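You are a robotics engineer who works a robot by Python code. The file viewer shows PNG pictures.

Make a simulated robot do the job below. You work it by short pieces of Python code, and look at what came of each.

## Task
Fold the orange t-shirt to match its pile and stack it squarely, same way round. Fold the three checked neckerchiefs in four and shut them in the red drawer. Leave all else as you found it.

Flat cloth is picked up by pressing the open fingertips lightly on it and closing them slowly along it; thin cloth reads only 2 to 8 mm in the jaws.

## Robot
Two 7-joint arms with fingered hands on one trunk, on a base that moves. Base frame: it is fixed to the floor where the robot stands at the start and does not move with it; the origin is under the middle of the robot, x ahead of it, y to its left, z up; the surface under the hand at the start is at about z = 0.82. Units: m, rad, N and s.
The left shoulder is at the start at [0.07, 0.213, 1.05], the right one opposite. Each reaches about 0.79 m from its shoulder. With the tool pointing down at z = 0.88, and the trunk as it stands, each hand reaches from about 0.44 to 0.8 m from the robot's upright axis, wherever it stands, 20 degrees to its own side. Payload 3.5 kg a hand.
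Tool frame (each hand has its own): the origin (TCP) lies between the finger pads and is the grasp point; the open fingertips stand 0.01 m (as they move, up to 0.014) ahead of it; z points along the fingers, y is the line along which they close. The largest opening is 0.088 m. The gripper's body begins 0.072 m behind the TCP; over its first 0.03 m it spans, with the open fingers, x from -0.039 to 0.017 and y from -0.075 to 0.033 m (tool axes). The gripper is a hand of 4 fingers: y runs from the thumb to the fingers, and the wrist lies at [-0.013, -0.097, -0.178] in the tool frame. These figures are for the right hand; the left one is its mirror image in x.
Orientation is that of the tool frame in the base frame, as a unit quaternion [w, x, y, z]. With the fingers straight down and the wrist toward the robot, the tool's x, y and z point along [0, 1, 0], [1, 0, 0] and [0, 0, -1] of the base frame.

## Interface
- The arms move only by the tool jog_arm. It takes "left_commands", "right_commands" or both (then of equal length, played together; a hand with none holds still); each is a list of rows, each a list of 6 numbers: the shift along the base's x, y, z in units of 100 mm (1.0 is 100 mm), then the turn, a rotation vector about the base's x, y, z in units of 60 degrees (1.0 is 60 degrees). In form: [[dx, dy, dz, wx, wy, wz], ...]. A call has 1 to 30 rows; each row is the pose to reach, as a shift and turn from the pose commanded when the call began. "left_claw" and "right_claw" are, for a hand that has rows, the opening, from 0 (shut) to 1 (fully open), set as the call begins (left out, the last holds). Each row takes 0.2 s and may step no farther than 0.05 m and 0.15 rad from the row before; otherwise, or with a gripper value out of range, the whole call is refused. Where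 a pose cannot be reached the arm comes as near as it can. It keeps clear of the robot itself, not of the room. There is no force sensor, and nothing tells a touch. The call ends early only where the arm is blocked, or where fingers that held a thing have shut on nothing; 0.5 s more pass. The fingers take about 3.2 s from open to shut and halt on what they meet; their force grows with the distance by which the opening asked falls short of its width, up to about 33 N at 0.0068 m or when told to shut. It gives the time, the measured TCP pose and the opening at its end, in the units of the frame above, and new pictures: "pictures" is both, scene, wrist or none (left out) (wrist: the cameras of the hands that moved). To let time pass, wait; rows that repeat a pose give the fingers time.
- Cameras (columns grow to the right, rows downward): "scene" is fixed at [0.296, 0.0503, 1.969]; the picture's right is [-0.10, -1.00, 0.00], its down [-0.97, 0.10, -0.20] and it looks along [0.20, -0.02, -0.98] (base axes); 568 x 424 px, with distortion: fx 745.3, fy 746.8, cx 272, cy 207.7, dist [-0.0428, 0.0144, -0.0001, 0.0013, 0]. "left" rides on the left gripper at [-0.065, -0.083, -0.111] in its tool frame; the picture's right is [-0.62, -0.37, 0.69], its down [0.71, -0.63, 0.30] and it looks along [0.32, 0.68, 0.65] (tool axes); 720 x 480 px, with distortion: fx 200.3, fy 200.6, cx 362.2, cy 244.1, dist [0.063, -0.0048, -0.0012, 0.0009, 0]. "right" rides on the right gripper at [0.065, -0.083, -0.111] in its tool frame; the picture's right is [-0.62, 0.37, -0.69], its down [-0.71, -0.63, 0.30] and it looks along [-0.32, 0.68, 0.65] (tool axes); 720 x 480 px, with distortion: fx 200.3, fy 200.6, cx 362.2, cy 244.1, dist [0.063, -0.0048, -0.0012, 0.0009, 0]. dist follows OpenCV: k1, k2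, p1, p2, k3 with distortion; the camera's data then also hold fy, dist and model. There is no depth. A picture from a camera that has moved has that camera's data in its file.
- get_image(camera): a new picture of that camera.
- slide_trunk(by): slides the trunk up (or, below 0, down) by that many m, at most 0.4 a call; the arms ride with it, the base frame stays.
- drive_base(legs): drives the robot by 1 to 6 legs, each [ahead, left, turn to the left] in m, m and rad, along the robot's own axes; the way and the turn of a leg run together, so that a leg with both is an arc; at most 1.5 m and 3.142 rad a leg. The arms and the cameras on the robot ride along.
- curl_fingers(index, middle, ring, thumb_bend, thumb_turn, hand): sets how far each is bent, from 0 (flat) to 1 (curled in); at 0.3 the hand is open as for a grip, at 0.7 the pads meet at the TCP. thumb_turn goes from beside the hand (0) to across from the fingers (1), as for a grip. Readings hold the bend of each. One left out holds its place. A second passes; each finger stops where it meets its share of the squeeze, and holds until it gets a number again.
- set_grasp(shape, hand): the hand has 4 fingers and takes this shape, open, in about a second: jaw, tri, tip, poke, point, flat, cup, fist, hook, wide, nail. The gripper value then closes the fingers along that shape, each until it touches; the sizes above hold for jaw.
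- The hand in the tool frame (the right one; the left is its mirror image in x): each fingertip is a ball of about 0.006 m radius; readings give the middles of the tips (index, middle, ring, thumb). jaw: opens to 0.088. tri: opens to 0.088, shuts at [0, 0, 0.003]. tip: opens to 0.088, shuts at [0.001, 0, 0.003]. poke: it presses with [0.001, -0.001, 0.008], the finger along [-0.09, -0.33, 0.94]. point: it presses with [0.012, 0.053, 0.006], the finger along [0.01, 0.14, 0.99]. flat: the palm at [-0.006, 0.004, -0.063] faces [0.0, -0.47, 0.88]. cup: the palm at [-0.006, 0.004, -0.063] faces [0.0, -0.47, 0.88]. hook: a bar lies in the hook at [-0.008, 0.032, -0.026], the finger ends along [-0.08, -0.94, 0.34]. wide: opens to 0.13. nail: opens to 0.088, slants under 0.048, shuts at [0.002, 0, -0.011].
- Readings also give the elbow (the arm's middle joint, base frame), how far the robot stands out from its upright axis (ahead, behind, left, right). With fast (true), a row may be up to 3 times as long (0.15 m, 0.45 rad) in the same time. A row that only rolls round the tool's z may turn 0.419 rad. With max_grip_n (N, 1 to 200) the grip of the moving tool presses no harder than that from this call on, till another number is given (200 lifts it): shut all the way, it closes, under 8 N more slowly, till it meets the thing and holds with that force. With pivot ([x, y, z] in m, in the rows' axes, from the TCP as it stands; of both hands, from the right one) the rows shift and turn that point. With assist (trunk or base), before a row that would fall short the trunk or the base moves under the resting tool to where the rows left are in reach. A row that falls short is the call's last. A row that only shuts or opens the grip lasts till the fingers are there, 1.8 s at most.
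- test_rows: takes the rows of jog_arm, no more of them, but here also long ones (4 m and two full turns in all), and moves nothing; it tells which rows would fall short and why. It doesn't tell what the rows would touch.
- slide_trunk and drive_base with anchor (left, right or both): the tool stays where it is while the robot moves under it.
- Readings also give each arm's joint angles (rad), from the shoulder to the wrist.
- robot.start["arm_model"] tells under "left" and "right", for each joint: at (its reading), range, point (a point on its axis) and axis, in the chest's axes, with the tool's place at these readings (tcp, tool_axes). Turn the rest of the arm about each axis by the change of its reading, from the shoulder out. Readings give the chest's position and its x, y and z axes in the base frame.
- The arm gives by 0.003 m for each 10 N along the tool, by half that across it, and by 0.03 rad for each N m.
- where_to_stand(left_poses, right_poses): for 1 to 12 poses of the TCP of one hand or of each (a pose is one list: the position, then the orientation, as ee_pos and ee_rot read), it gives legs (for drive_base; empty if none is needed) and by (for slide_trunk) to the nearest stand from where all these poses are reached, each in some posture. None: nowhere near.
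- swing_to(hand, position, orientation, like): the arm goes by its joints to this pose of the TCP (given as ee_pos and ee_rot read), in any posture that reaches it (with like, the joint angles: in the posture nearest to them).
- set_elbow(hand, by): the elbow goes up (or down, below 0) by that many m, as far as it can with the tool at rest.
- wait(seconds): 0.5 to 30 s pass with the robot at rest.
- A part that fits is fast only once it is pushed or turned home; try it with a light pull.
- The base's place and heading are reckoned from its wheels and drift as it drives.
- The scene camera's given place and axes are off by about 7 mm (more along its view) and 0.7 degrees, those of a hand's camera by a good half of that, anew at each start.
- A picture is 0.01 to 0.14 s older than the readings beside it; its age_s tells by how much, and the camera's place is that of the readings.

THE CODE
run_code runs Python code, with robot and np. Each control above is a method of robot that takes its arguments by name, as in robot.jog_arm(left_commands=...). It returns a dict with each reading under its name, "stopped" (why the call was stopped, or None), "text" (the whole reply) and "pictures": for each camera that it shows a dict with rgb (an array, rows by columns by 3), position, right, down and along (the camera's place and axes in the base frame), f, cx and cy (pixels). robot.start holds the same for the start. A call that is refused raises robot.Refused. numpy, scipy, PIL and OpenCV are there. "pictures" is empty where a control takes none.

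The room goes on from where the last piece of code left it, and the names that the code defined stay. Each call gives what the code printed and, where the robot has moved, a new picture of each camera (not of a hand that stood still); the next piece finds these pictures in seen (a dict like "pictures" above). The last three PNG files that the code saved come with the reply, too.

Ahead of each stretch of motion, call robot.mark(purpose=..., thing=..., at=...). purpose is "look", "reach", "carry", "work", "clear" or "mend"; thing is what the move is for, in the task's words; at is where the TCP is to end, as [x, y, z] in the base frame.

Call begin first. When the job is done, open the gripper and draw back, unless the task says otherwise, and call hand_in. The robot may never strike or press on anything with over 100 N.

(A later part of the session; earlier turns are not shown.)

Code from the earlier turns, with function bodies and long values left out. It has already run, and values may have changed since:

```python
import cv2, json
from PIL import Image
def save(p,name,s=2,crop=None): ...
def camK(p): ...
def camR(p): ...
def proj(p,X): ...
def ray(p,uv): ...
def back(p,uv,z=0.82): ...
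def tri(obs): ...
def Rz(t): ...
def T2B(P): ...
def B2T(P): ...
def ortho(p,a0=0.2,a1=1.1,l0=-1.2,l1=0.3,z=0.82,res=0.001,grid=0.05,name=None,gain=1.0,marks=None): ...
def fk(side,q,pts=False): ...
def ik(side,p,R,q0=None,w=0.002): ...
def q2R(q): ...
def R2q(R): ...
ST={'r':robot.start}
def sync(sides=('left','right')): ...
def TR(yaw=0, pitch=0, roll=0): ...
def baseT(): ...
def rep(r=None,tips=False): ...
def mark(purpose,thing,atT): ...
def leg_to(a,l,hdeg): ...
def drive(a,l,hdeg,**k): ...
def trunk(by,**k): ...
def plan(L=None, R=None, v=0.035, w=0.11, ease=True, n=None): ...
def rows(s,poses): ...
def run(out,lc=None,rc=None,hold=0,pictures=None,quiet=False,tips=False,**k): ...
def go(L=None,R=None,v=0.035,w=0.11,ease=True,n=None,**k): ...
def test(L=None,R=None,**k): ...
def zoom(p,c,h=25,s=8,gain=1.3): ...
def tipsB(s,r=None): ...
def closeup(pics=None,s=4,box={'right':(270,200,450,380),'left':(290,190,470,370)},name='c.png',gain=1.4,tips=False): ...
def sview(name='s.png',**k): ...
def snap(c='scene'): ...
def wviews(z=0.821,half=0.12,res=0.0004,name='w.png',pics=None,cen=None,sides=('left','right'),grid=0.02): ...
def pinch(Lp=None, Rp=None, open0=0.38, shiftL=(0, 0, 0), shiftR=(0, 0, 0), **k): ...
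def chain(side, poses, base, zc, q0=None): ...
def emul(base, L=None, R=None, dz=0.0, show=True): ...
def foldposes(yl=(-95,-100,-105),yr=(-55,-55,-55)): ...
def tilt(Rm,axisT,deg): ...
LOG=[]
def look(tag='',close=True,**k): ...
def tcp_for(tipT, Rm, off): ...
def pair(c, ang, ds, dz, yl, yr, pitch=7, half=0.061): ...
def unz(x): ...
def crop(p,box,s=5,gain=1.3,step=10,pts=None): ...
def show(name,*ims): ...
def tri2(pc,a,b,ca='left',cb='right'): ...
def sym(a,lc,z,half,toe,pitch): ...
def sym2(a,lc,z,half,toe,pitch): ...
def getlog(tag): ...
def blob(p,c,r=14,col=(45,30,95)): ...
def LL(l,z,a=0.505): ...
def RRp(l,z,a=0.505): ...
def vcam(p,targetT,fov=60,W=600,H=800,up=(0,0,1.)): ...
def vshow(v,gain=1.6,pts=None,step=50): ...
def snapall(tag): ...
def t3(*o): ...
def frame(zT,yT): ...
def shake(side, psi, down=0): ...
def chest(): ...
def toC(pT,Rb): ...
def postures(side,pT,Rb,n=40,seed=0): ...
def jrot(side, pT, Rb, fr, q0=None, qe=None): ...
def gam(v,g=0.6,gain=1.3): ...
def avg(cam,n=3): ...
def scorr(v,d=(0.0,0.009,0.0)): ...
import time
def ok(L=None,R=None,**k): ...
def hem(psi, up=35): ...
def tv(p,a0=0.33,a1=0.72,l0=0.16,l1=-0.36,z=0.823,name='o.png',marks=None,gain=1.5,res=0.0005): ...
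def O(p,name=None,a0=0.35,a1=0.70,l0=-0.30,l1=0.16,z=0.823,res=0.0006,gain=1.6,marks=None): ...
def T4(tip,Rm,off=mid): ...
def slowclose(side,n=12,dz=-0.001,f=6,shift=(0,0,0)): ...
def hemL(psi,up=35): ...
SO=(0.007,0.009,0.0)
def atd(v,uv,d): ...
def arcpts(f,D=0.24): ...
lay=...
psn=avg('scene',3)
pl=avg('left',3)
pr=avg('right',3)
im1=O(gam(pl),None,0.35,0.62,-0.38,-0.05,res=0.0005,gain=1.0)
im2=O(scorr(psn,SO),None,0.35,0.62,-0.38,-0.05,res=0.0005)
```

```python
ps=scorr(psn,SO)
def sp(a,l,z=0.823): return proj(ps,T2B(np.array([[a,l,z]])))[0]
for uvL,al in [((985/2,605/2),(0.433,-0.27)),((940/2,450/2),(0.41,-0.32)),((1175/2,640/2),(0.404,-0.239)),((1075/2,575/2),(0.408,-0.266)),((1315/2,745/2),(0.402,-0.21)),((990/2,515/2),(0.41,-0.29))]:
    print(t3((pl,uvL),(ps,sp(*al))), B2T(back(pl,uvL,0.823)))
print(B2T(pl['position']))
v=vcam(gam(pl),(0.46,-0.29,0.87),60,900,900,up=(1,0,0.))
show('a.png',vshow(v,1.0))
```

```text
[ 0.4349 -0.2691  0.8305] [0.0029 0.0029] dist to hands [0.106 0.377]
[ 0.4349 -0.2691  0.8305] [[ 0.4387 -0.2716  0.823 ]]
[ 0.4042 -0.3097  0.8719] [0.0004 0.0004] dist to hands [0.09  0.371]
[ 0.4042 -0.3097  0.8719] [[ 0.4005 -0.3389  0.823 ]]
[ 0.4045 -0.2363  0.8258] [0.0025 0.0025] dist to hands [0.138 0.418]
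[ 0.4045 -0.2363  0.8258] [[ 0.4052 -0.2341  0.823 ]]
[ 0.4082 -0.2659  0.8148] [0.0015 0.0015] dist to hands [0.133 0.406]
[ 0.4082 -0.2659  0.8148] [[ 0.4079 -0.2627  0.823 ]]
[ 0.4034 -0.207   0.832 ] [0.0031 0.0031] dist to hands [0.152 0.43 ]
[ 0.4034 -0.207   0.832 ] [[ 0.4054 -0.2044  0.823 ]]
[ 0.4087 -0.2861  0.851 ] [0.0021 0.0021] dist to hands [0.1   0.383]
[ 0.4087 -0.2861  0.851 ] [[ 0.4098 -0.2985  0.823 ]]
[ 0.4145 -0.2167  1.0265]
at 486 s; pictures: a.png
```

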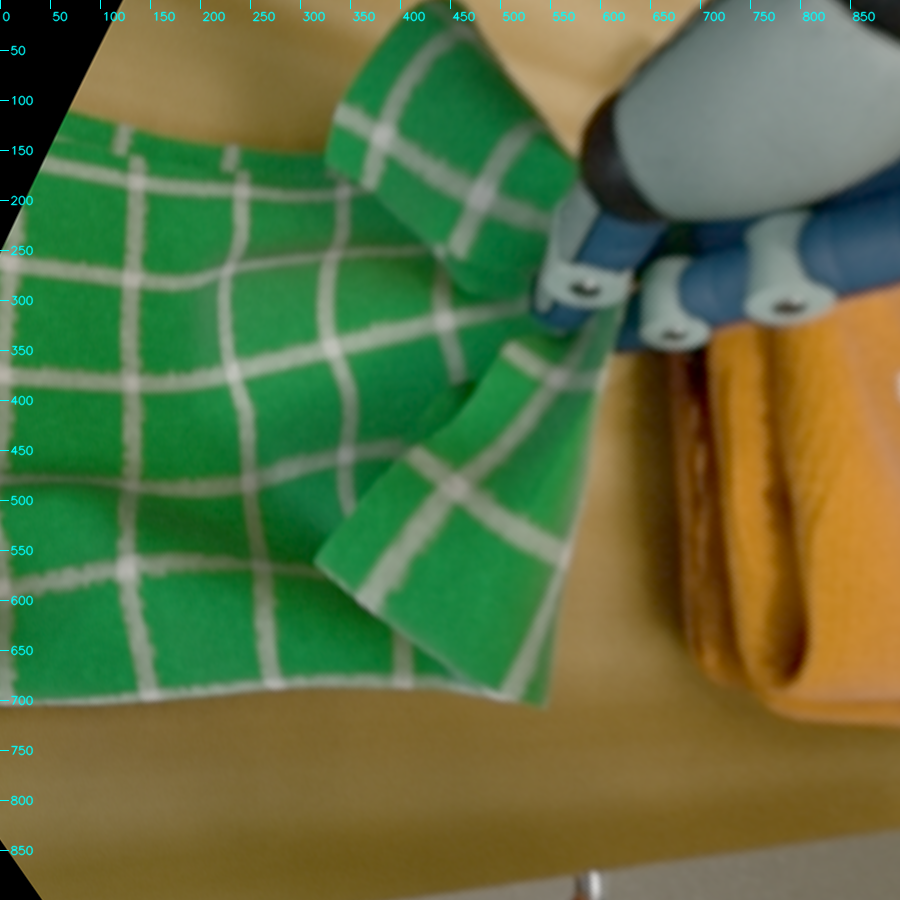

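```python
def chainpts(v,uvs,z0=0.824,pitch=0.0295):
    P=[back(v,uvs[0],z0)[0]]
    for uv in uvs[1:]:
        d=ray(v,uv)[0]; c=v['position']; w=c-P[-1]
        b=d@w; disc=b*b-(w@w-pitch**2)
        t=-b-np.sqrt(max(disc,0))
        P.append(c+t*d)
    return B2T(np.array(P))
P=chainpts(v,[(0,375),(130,383),(235,370),(333,347),(443,322)]); print(P)
print(np.linalg.norm(P[-1]-np.array([0.485,-0.301,0.915])))
print(B2T(back(v,[(0,375),(130,383),(235,370),(333,347),(443,322)],0.824)))
print(B2T(back(v,[(0,700),(147,697),(275,685),(405,688)],0.824)))
```

```text
[[ 0.4786 -0.194   0.824 ]
 [ 0.478  -0.2222  0.8328]
 [ 0.4778 -0.2434  0.8533]
 [ 0.4769 -0.2591  0.8782]
 [ 0.4745 -0.2725  0.9044]]
0.03221789645026555
[[ 0.4786 -0.194   0.824 ]
 [ 0.4809 -0.2224  0.824 ]
 [ 0.4885 -0.2479  0.824 ]
 [ 0.4997 -0.2746  0.824 ]
 [ 0.514  -0.3091  0.824 ]]
[[ 0.4051 -0.2035  0.824 ]
 [ 0.4051 -0.2335  0.824 ]
 [ 0.4073 -0.2633  0.824 ]
 [ 0.406  -0.2982  0.824 ]]
at 486 s; pictures: none, as the robot has not moved
```

```python
L=[((0.479,-0.26,0.922),TR(-90,2)),((0.478,-0.205,0.908),TR(-90,0))]
print(ok(L+[((0.478,-0.15,0.88),TR(-90,0)),((0.478,-0.13,0.84),TR(-90,0))]))
mark('work','green neckerchief',(0.478,-0.205,0.908))
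r=go(L,v=0.02)
pl=avg('left',2); psn=avg('scene',2)
im1=O(gam(pl),None,0.35,0.62,-0.35,-0.0,res=0.0005,gain=1.0)
im2=O(scorr(psn,SO),None,0.35,0.62,-0.35,-0.0,res=0.0005)
show('a.png',im1,im2)
```

```text
True
t=487.9 stopped=None base [ 0.1555 -0.2445 -0.3261] chest z 1.1517
  left [ 0.478  -0.2041  0.9066] err [-0.      0.0009 -0.0014] rerr [-0.001 -0.004 -0.001] w 0.0 q [2.435, 0.035, 0.19, 2.334, -0.49, -0.019, -1.422]
  right [ 0.7306 -0.4308  0.9988] err [ 0.0006 -0.0008 -0.0012] rerr [ 0.007 -0.002 -0.004] w 0.0389 q [2.416, 0.468, 0.546, 1.951, 0.574, 0.337, -0.258]
at 488 s; pictures: scene, left, a.png
```

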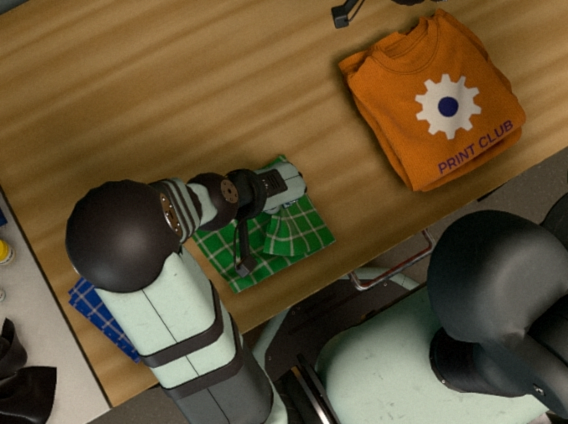

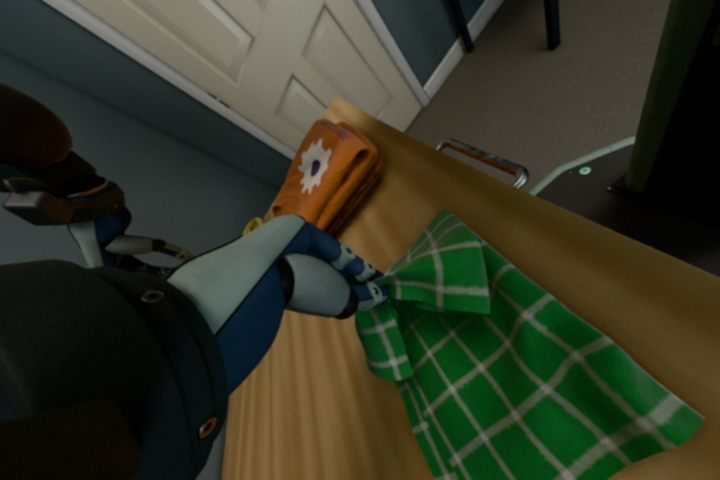

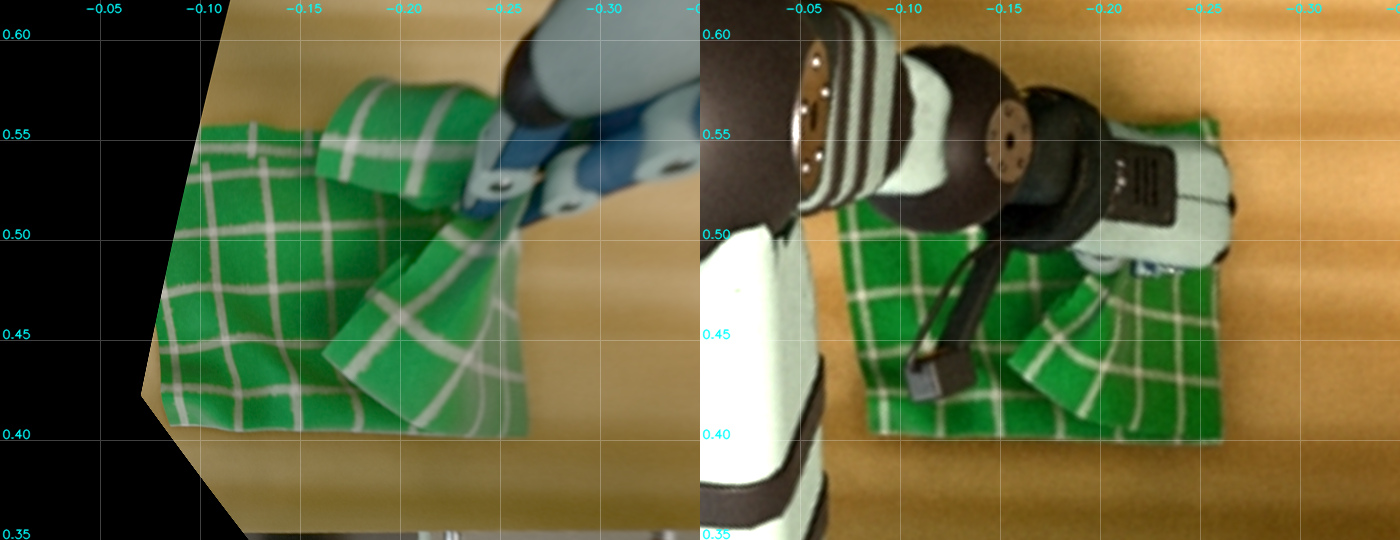

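```python
L=[((0.478,-0.16,0.897),TR(-87,0)),((0.478,-0.122,0.876),TR(-84,0))]
print(ok(L+[((0.478,-0.112,0.84),TR(-84,0))]))
mark('work','green neckerchief',(0.478,-0.122,0.876))
r=go(L,v=0.018)
pl=avg('left',2); psn=avg('scene',2)
im1=O(gam(pl),None,0.35,0.62,-0.30,0.02,res=0.0005,gain=1.0)
im2=O(scorr(psn,SO),None,0.35,0.62,-0.30,0.02,res=0.0005)
show('a.png',im1,im2)
```

```text
True
t=490.4 stopped=None base [ 0.1555 -0.2445 -0.3261] chest z 1.1517
  left [ 0.4777 -0.1218  0.8752] err [-0.0003  0.0002 -0.0008] rerr [-0.    -0.002 -0.   ] w 0.0 q [2.353, 0.237, -0.061, 2.375, -0.522, -0.023, -1.681]
  right [ 0.7306 -0.4304  0.9989] err [ 0.0006 -0.0004 -0.0011] rerr [ 0.007 -0.002 -0.004] w 0.0389 q [2.416, 0.468, 0.546, 1.951, 0.574, 0.337, -0.258]
at 490 s; pictures: scene, left, a.png
```

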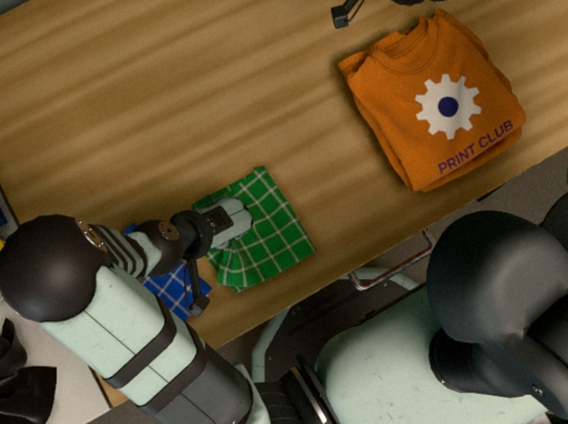

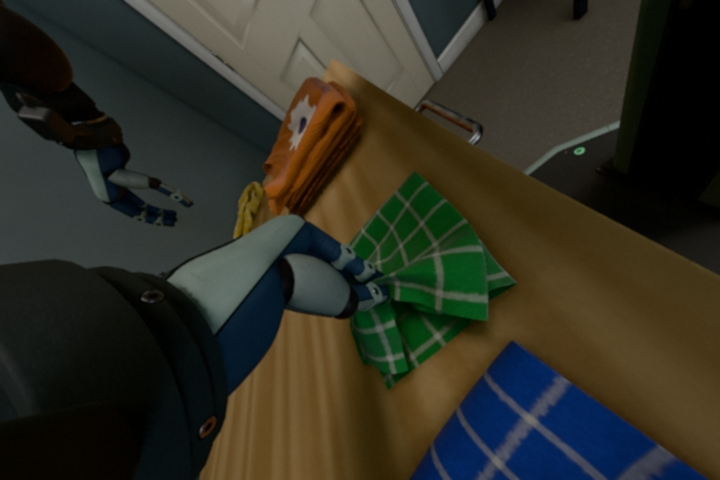

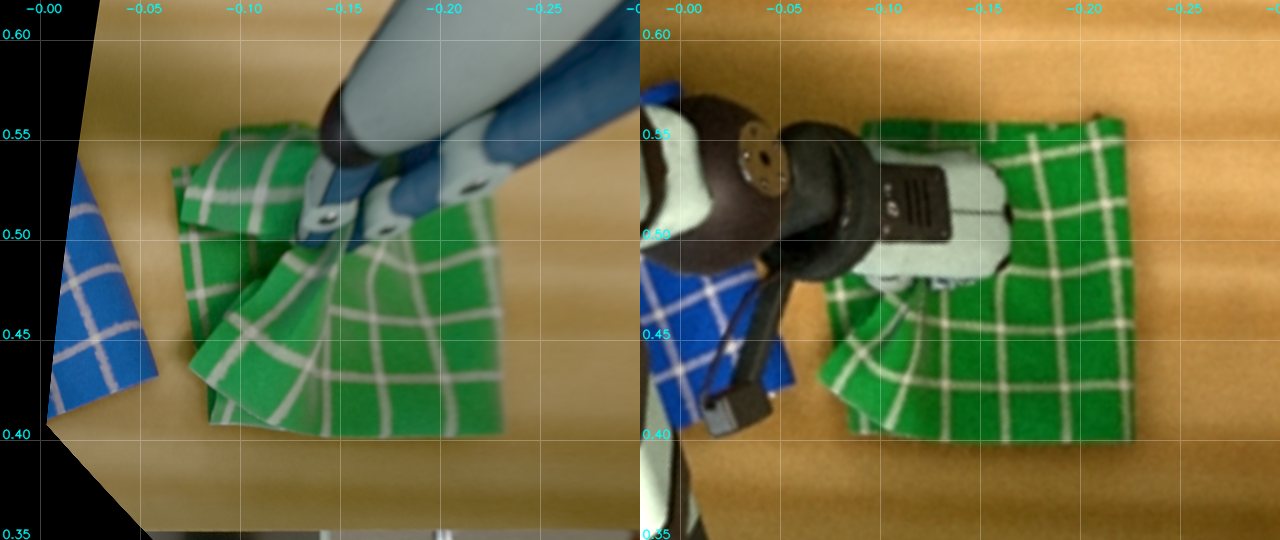

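```python
mark('work','green neckerchief',(0.478,-0.121,0.842))
r=go([((0.478,-0.121,0.842),TR(-84,0))],v=0.012,quiet=True)
mark('clear','green neckerchief',(0.478,-0.10,0.93))
r=go([((0.476,-0.103,0.843),TR(-84,0))],n=8,ease=False,lc=0.5,quiet=True)
r=go([((0.476,-0.10,0.88),TR(-84,0)),((0.476,-0.10,0.93),TR(-84,0))],v=0.025)
pl=avg('left',2); psn=avg('scene',2)
im1=O(gam(pl),None,0.35,0.62,-0.30,0.02,res=0.0005,gain=1.0)
im2=O(scorr(psn,SO),None,0.35,0.62,-0.30,0.02,res=0.0005)
show('a.png',im1,im2)
```

```text
t=495.1 stopped=None base [ 0.1555 -0.2445 -0.3261] chest z 1.1516
  left [ 0.4758 -0.0995  0.9297] err [-0.0002  0.0005 -0.0003] rerr [-0.002 -0.002 -0.   ] w 0.043 q [2.597, 0.26, -0.162, 2.431, -0.518, -0.208, -1.648]
  right [ 0.7304 -0.4305  0.9989] err [ 0.0004 -0.0005 -0.0011] rerr [ 0.007 -0.002 -0.004] w 0.0389 q [2.416, 0.468, 0.546, 1.95, 0.574, 0.337, -0.258]
at 495 s; pictures: scene, left, a.png
```

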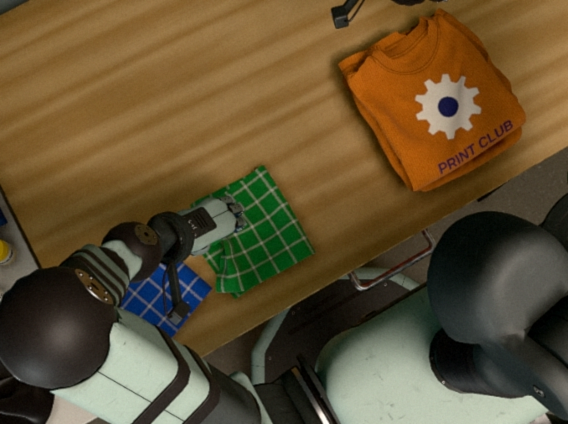

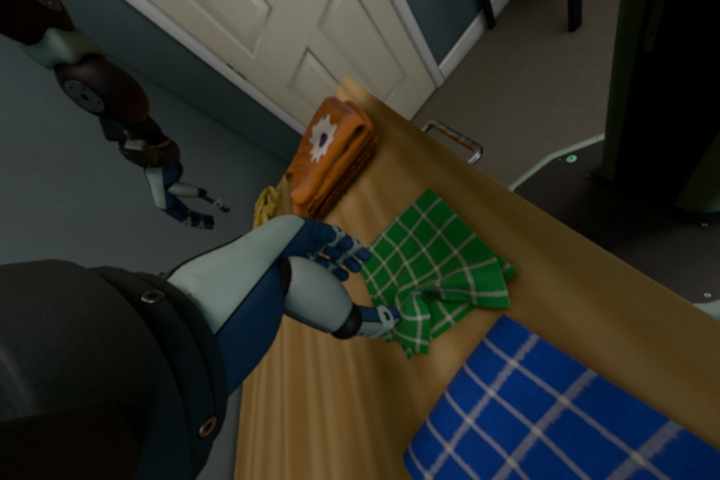

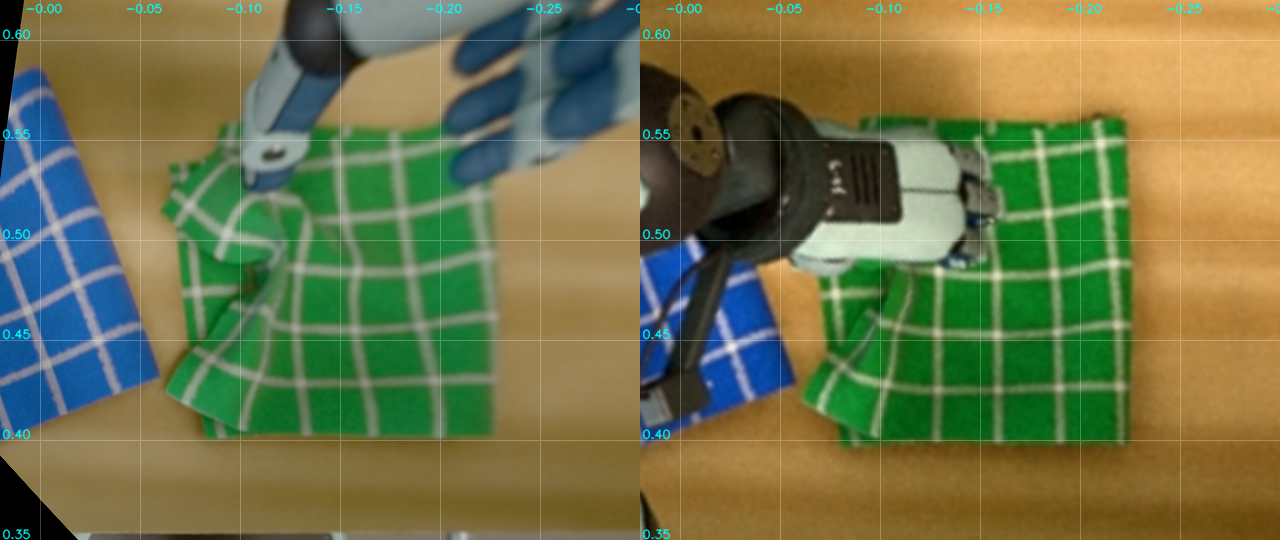

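```python
pl=avg('left',5)
v=vcam(gam(pl),(0.48,-0.11,0.83),45,1000,1000,up=(1,0,0.))
show('a.png',vshow(v,1.0))
print(B2T(pl['position']))
```

```text
[ 0.402  -0.023   1.0399]
at 495 s; pictures: a.png
```

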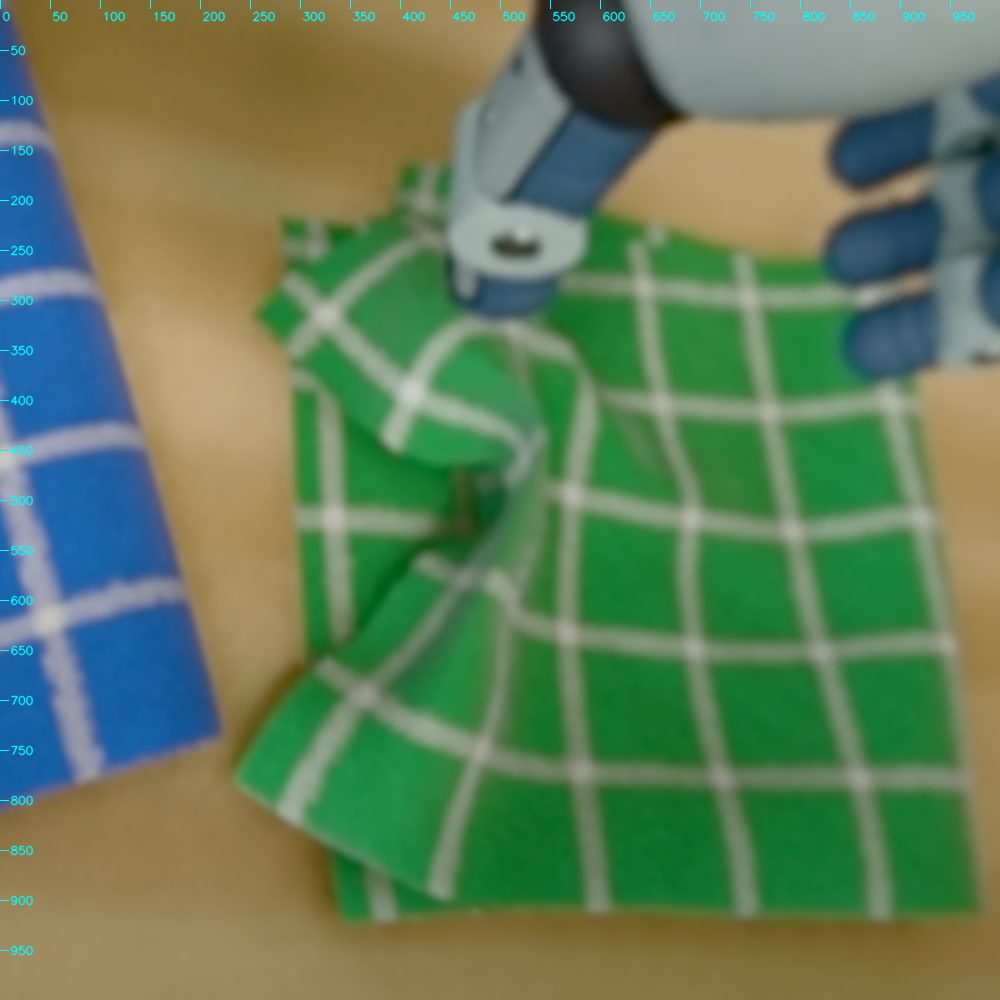

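```python
pr=avg('right',4)
ims=[O(gam(pr),None,0.72,1.02,-0.85,-0.52,z=0.83,res=0.0006,gain=1.0)]
cands=[]
for i,(tag,pc,_) in enumerate(LOG):
    for k,p in pc.items():
        if k=='scene' or not isinstance(p,dict) or 'position' not in p: continue
        X=T2B(np.array([[0.88,-0.70,0.83]])); d=X[0]-p['position']
        if d@p['along']<=0: continue
        uv=proj(p,X)[0]
        if 30<uv[0]<690 and 30<uv[1]<450: cands.append((round(float(np.linalg.norm(d)),3),i,tag,k,np.round(B2T(p['position']),2).tolist()))
cands.sort(); print(cands[:8])
for c in cands[:2]:
    ims.append(O(gam(LOG[c[1]][1][c[3]]),None,0.72,1.02,-0.85,-0.52,z=0.83,res=0.0006,gain=1.0))
show('a.png',*ims)
```

```text
[(0.392, 20, 'released on pile', 'right', [0.59, -0.55, 1.04]), (0.408, 19, 'laid on pile', 'right', [0.58, -0.54, 1.05]), (0.436, 21, 'cleared pile', 'right', [0.6, -0.56, 1.13]), (0.477, 21, 'cleared pile', 'left', [0.6, -0.46, 1.13]), (0.485, 24, 'blue hover', 'right', [0.44, -0.84, 0.97]), (0.489, 25, 'blue pinched', 'right', [0.44, -0.81, 1.01]), (0.492, 39, 'green look', 'right', [0.64, -0.34, 1.06]), (0.494, 23, 'squared', 'right', [0.43, -0.75, 1.03])]
at 495 s; pictures: a.png
```

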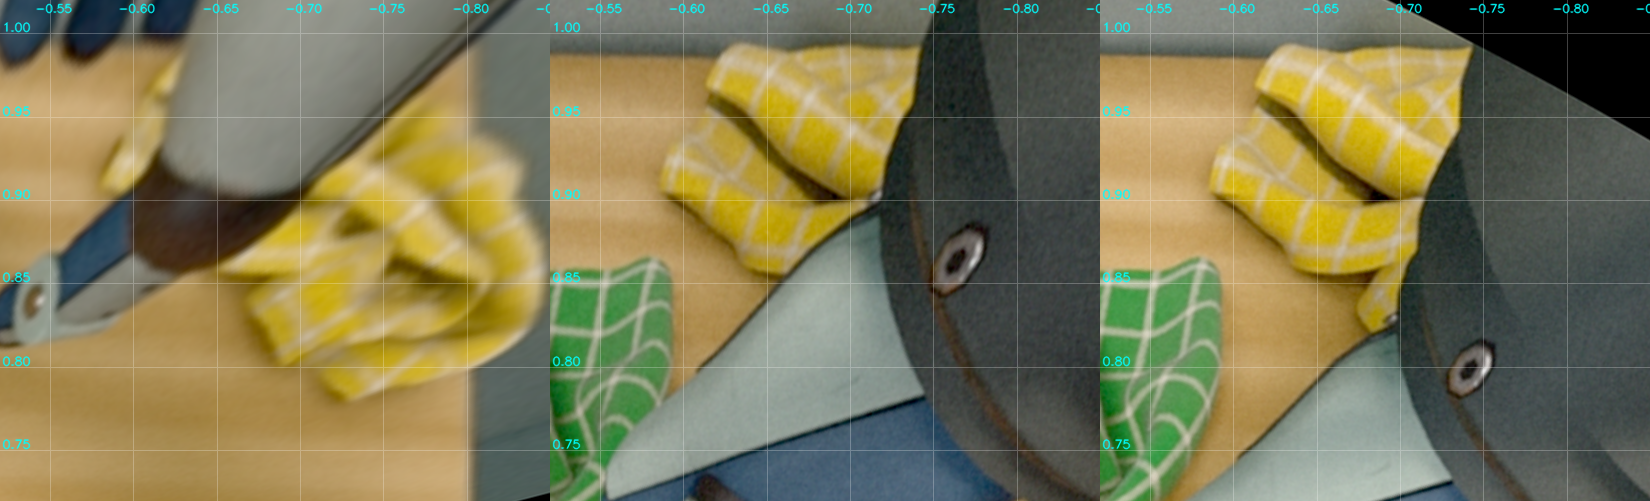

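```python
R=[((0.76,-0.56,1.0),TR(-10,12)),((0.80,-0.70,0.96),TR(-25,10))]
print(ok(None,R))
for yaw in (-60,-40,-25,0,20,40):
    print(yaw, ok(None,R+[((0.81,-0.70,0.833),TR(yaw,8))]))
```

```text
True
-60 True
-40 True
-25 True
0 True
20 True
right hand would fall short: row 20, 21, 22, 23 (row 20: the arm is stretched; short by 0.012 m and 0.087 rad; no clear posture reaches the last pose from here; it does with the base 0.1 m ahead and 0.0 to the left; it does with the tool turned by [-0.227, -0.471, -0.07] rad about the base axes; with assist the robot looks for a
40 False
at 495 s; pictures: scene
```

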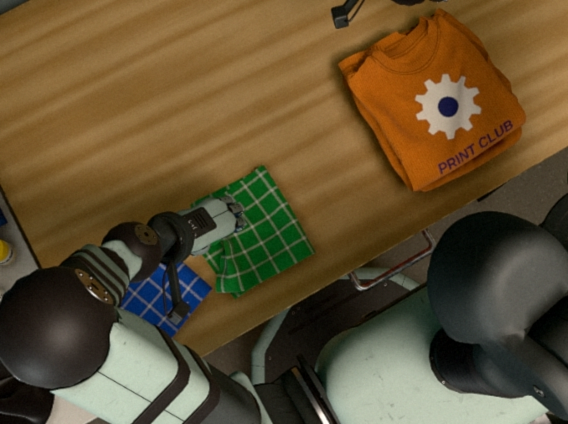

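```python
mark('reach','yellow neckerchief',(0.80,-0.71,0.96))
r=go(None,[((0.76,-0.56,1.0),TR(-10,12)),((0.80,-0.71,0.96),TR(-22,10))],v=0.04,rc=0.5)
print(B2T(r['right_elbow']))
pr0=pr; pr=avg('right',4); LOG.append(('yellow hover',{'right':pr},ST['r']))
im1=O(gam(pr,0.8,1.2),None,0.72,1.02,-0.85,-0.52,z=0.83,res=0.0004,gain=1.0)
show('a.png',im1)
```

```text
t=497.5 stopped=None base [ 0.1555 -0.2445 -0.3261] chest z 1.1518
  left [ 0.4758 -0.0999  0.9296] err [-0.0002  0.0001 -0.0004] rerr [-0.002 -0.002 -0.   ] w 0.043 q [2.595, 0.262, -0.164, 2.433, -0.518, -0.206, -1.651]
  right [ 0.8001 -0.7102  0.9585] err [ 0.0001 -0.0002 -0.0015] rerr [ 0.004 -0.001  0.001] w 0.0424 q [2.189, 0.712, 0.309, 1.267, 0.391, 0.024, -0.522]
[ 0.423  -0.6414  1.2619]
at 497 s; pictures: scene, right, a.png
```

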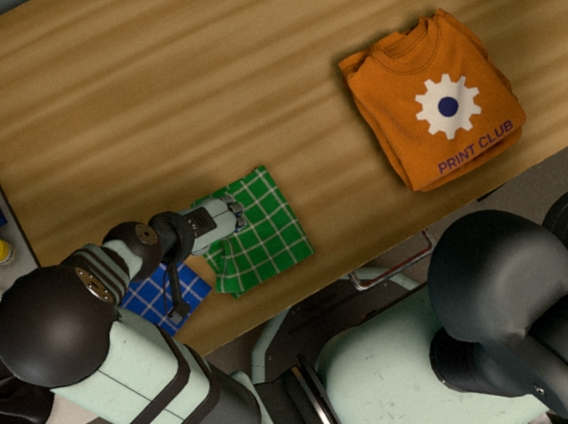

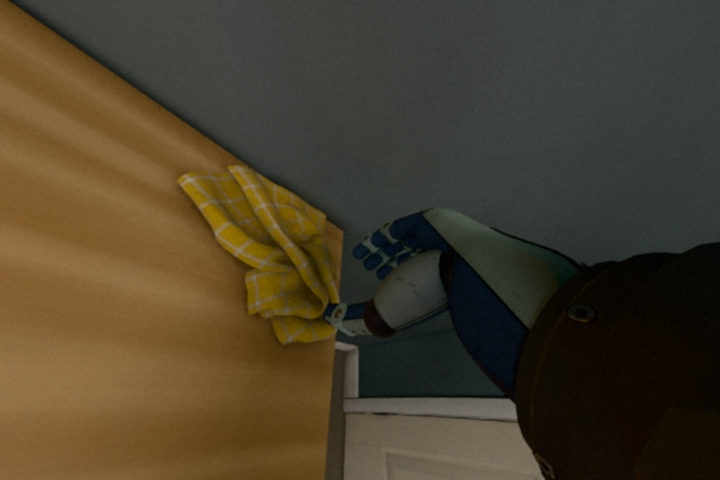

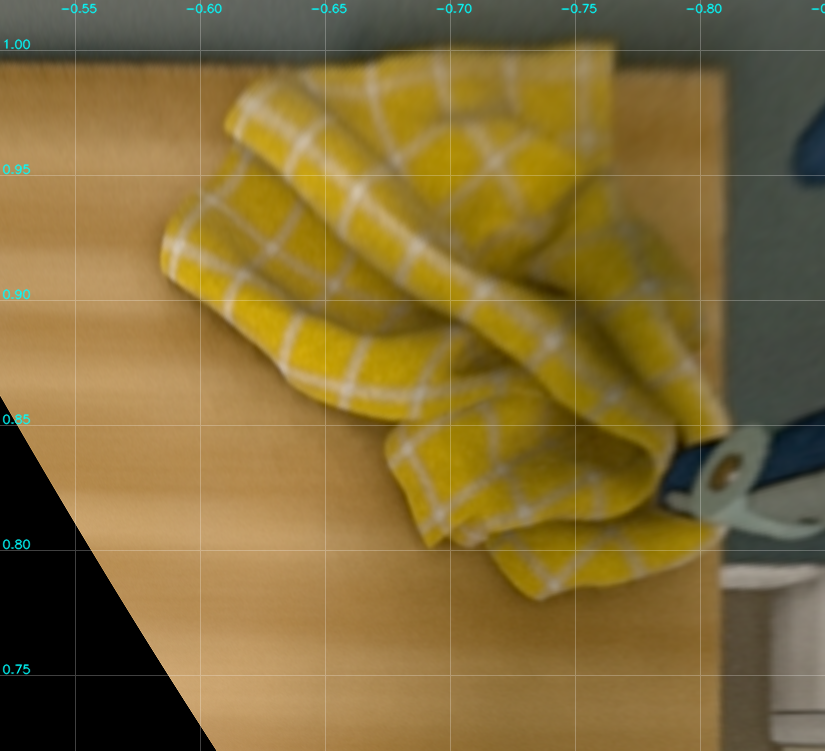

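```python
pr=avg('right',10)
v=vcam(pr,(0.84,-0.72,0.83),32,900,900,up=(1,0,0.))
def enh(v,s=2.5,k=1.5):
    x=v['rgb'].astype(np.float32); b=cv2.GaussianBlur(x,(0,0),s*3); x=x+k*(cv2.GaussianBlur(x,(0,0),1)-b)
    v=dict(v); v['rgb']=np.clip(x,0,255); return v
va=gam(enh(v),0.8,1.5)
bl=v['rgb'][...,2]; bl=np.clip((bl-np.percentile(bl,1))/(np.percentile(bl,98)-np.percentile(bl,1)),0,1)**0.7*255
vb=dict(v); vb['rgb']=np.dstack([bl]*3)
show('a.png',vshow(va,1.0),vshow(vb,1.0))
v0=vcam(avgp:=pr0,(0.84,-0.72,0.83),26,900,700)
show('b.png',vshow(gam(enh(v0),0.8,1.5),1.0))
print(B2T(pr['position']),B2T(pr0['position']))
```

```text
[ 0.7298 -0.6129  1.0553] [ 0.6252 -0.3658  1.0917]
at 497 s; pictures: a.png, b.png
```

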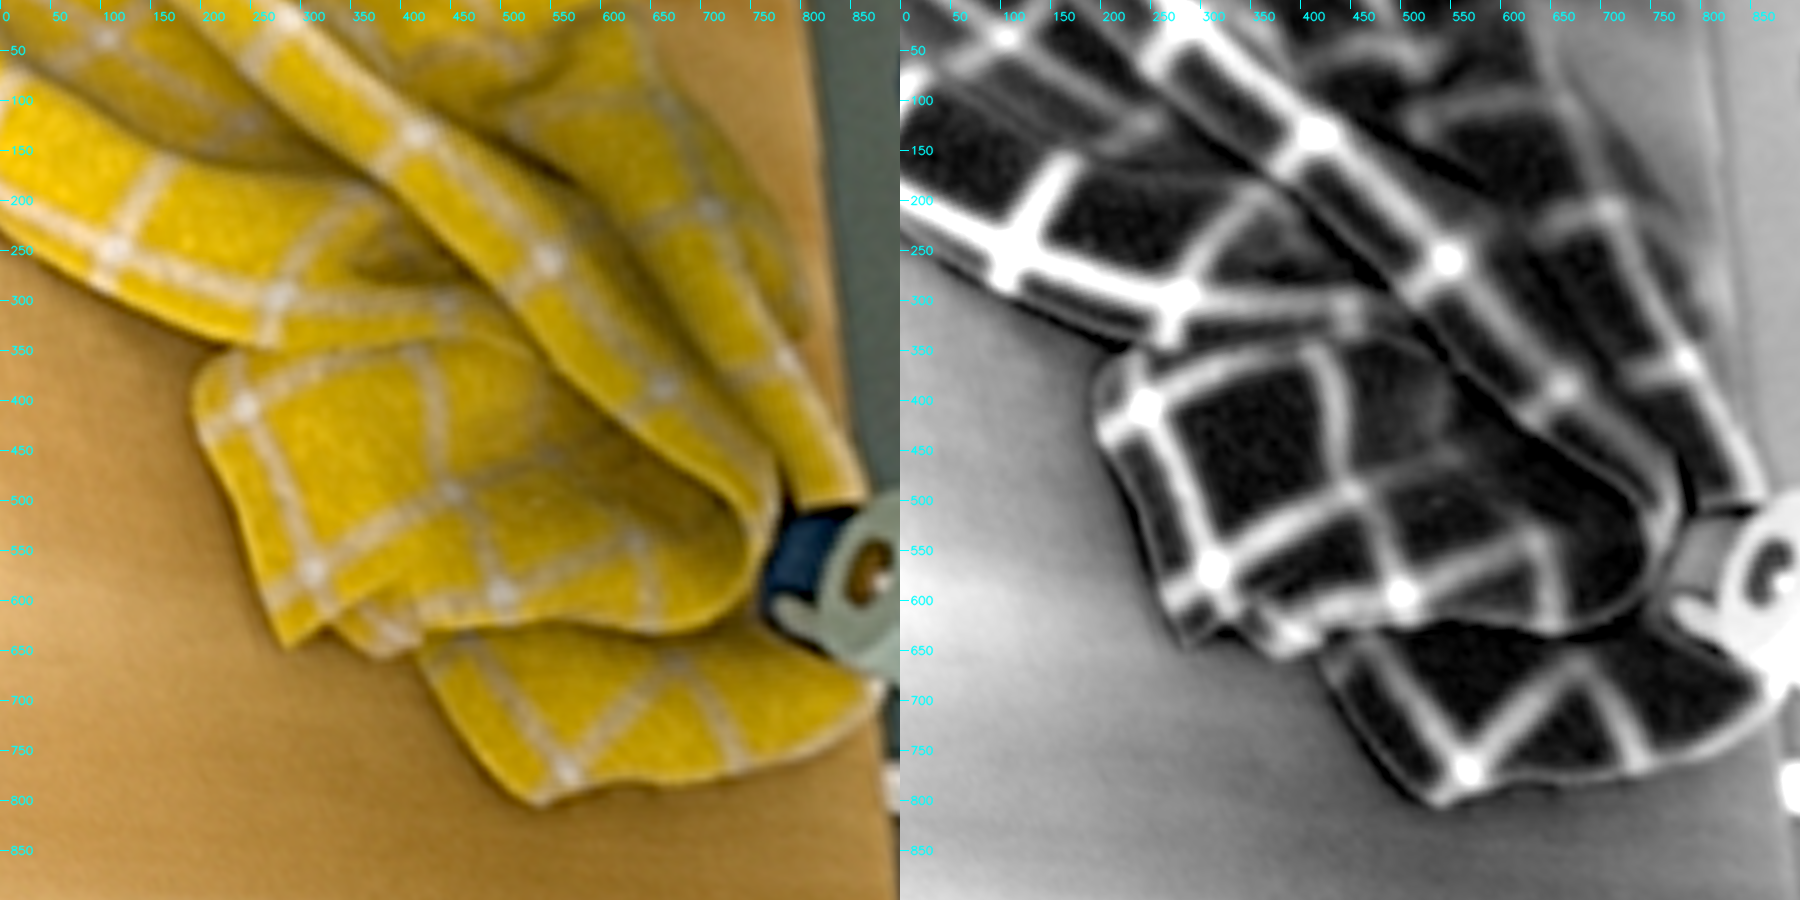

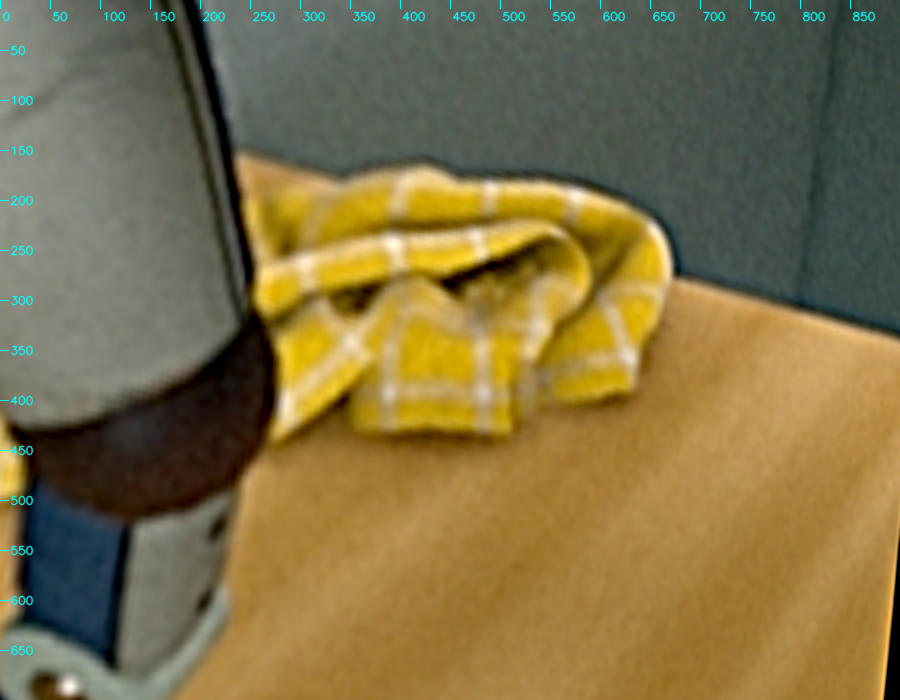

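```python
v=vcam(pr,(0.92,-0.64,0.83),28,900,900,up=(1,0,0.))
va=gam(enh(v),0.8,1.3)
def blue(v):
    bl=v['rgb'][...,2]; bl=np.clip((bl-np.percentile(bl,1))/(np.percentile(bl,99.5)-np.percentile(bl,1)),0,1)**0.7*255
    vb=dict(v); vb['rgb']=np.dstack([bl]*3); return vb
show('a.png',vshow(va,1.0),vshow(blue(v),1.0))
ims=[]
for i,k in ((20,'right'),(21,'right'),(39,'right')):
    p=LOG[i][1][k]; ims.append(vshow(gam(enh(vcam(p,(0.92,-0.64,0.83),22,600,600)),0.8,1.3),1.0))
show('b.png',*ims)
```

```text
at 497 s; pictures: a.png, b.png
```

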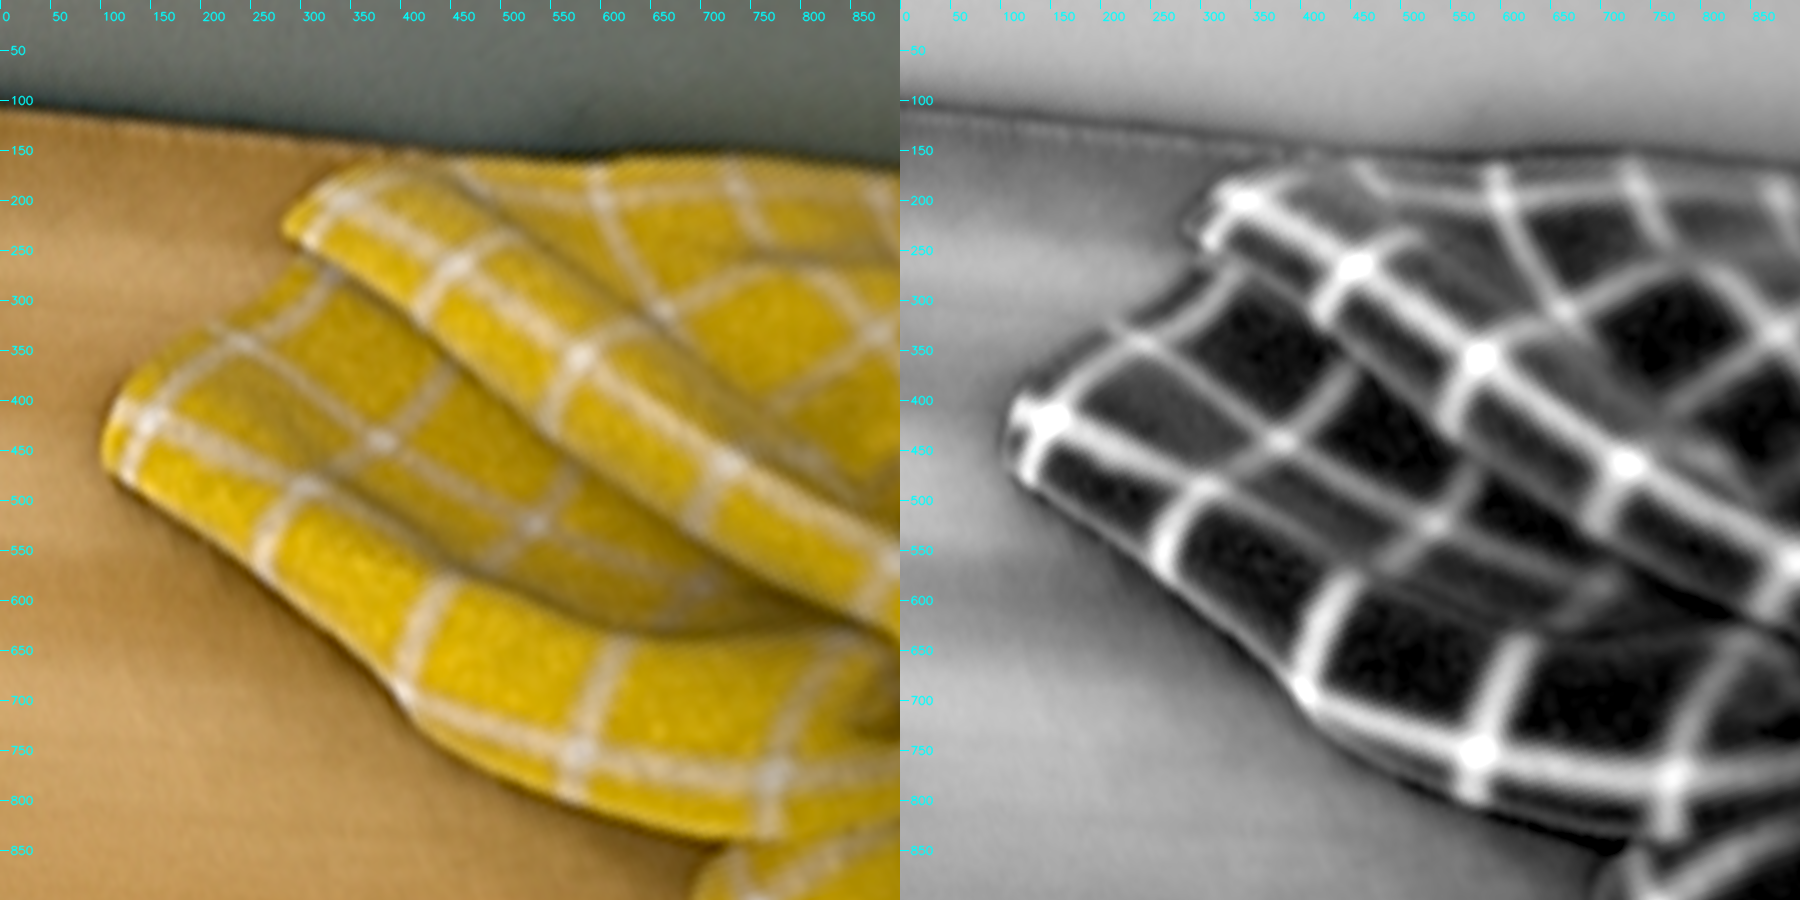

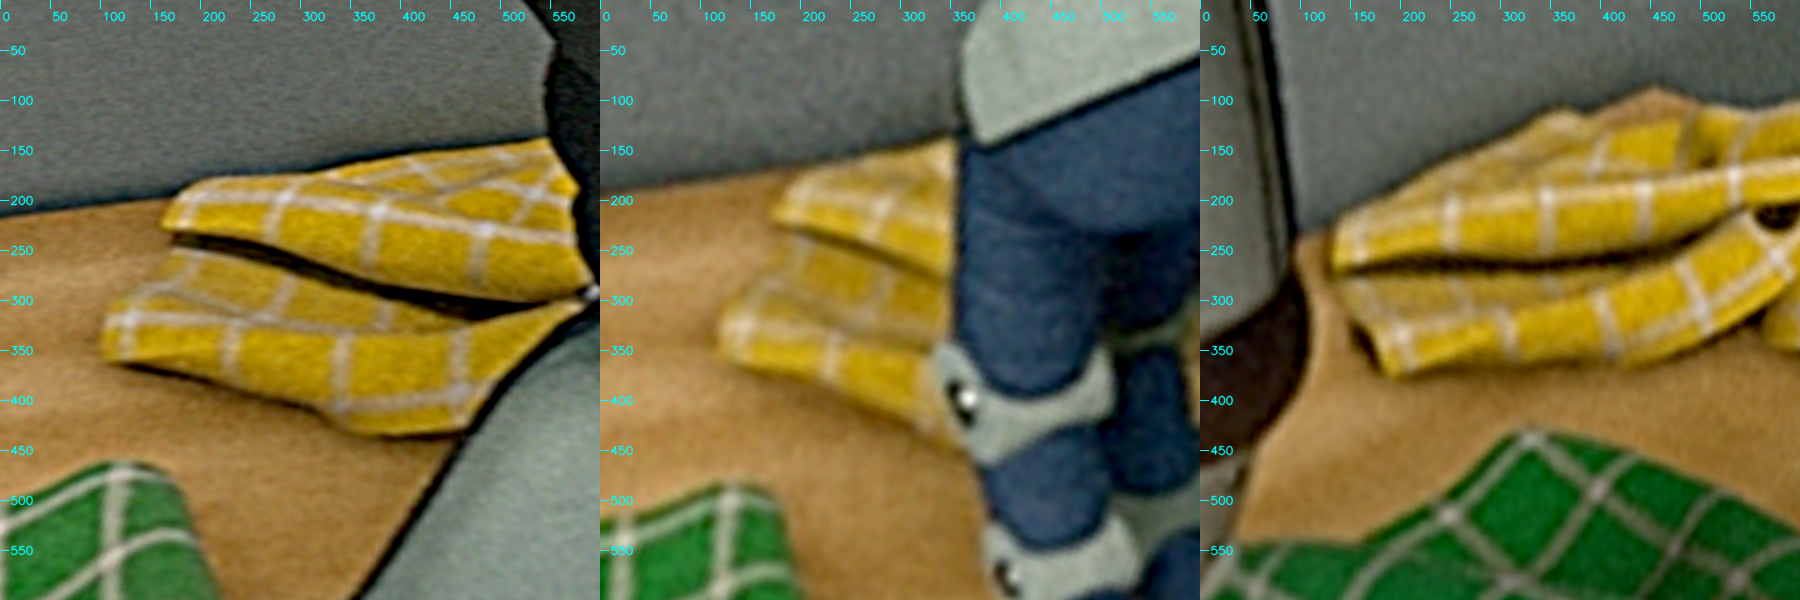

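```python
vY1=v
ptsY1={'c10_1':(150,422),'c10_2':(305,487),'c9_1':(237,342),'c9_2':(380,440),'c11_4':(580,752),'c6_1':(342,200),'c6_2':(455,268),'c6_3':(580,356)}
for k,uv in ptsY1.items(): print(k,B2T(back(v,uv,0.825))[0],B2T(back(v,uv,0.845))[0])
for yaw,p in ((-43,15),(-35,15),(-30,15),(-35,22),(-25,12)):
    print(yaw,p, ok(None,[((0.87,-0.62,0.93),TR(yaw,p)),((0.90,-0.605,0.87),TR(yaw,p)),((0.905,-0.605,0.833),TR(yaw,p))]))
```

```text
c10_1 [ 0.9253 -0.5906  0.825 ] [ 0.9083 -0.5925  0.845 ]
c10_2 [ 0.914  -0.6168  0.825 ] [ 0.898  -0.6165  0.845 ]
c9_1 [ 0.9449 -0.6035  0.825 ] [ 0.9262 -0.6043  0.845 ]
c9_2 [ 0.9252 -0.6288  0.825 ] [ 0.9083 -0.6274  0.845 ]
c11_4 [ 0.8676 -0.66    0.825 ] [ 0.8557 -0.656   0.845 ]
c6_1 [ 0.9834 -0.6202  0.825 ] [ 0.9614 -0.6196  0.845 ]
c6_2 [ 0.9678 -0.6415  0.825 ] [ 0.9472 -0.639   0.845 ]
c6_3 [ 0.9483 -0.6638  0.825 ] [ 0.9293 -0.6594  0.845 ]
right hand would fall short: row 7, 8 (row 7: the arm is stretched; short by 0.009 m and 0.0 rad; the last pose is in reach with the trunk moved by -0.05 m; with assist the robot looks for a place from which the rows are in reach)
-43 15 False
-35 15 True
-30 15 True
-35 22 True
-25 12 True
at 497 s; pictures: scene
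```

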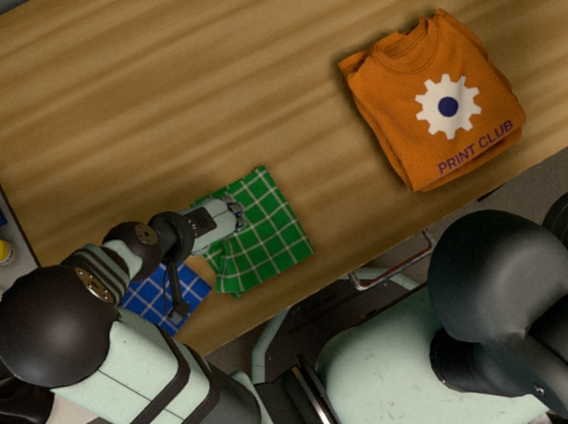

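```python
mark('reach','yellow neckerchief',(0.895,-0.605,0.885))
r=go(None,[((0.865,-0.635,0.93),TR(-28,13)),((0.893,-0.605,0.888),TR(-32,15))],v=0.03,rc=0.42,tips=True)
pr2=avg('right',5)
v=vcam(pr2,(0.91,-0.61,0.84),45,900,900,up=(1,0,0.))
show('a.png',vshow(gam(enh(v),0.8,1.3),1.0)); print(B2T(pr2['position']))
```

```text
t=499.8 stopped=None base [ 0.1555 -0.2445 -0.3261] chest z 1.152
  left [ 0.4761 -0.0996  0.9292] err [ 0.0001  0.0004 -0.0008] rerr [-0.002 -0.002 -0.   ] w 0.043 q [2.595, 0.262, -0.164, 2.435, -0.518, -0.204, -1.651]
     bend [0.5, 0.5, 0.5, 0.51, 1.0] tipsT [[0.4742, -0.1287, 0.926], [0.4886, -0.1264, 0.9247], [0.5026, -0.1265, 0.9294], [0.4728, -0.0701, 0.9268]]
  right [ 0.8944 -0.6048  0.8869] err [ 0.0014  0.0002 -0.0011] rerr [0.005 0.001 0.002] w 0.0376 q [1.705, 0.258, 0.466, 0.705, 0.567, 0.044, -0.187]
     bend [0.53, 0.53, 0.53, 0.52, 1.0] tipsT [[0.9184, -0.6128, 0.8908], [0.9113, -0.6258, 0.8898], [0.9029, -0.6368, 0.8938], [0.8749, -0.5927, 0.8785]]
[ 0.8355 -0.4926  0.9743]
at 500 s; pictures: scene, right, a.png
```

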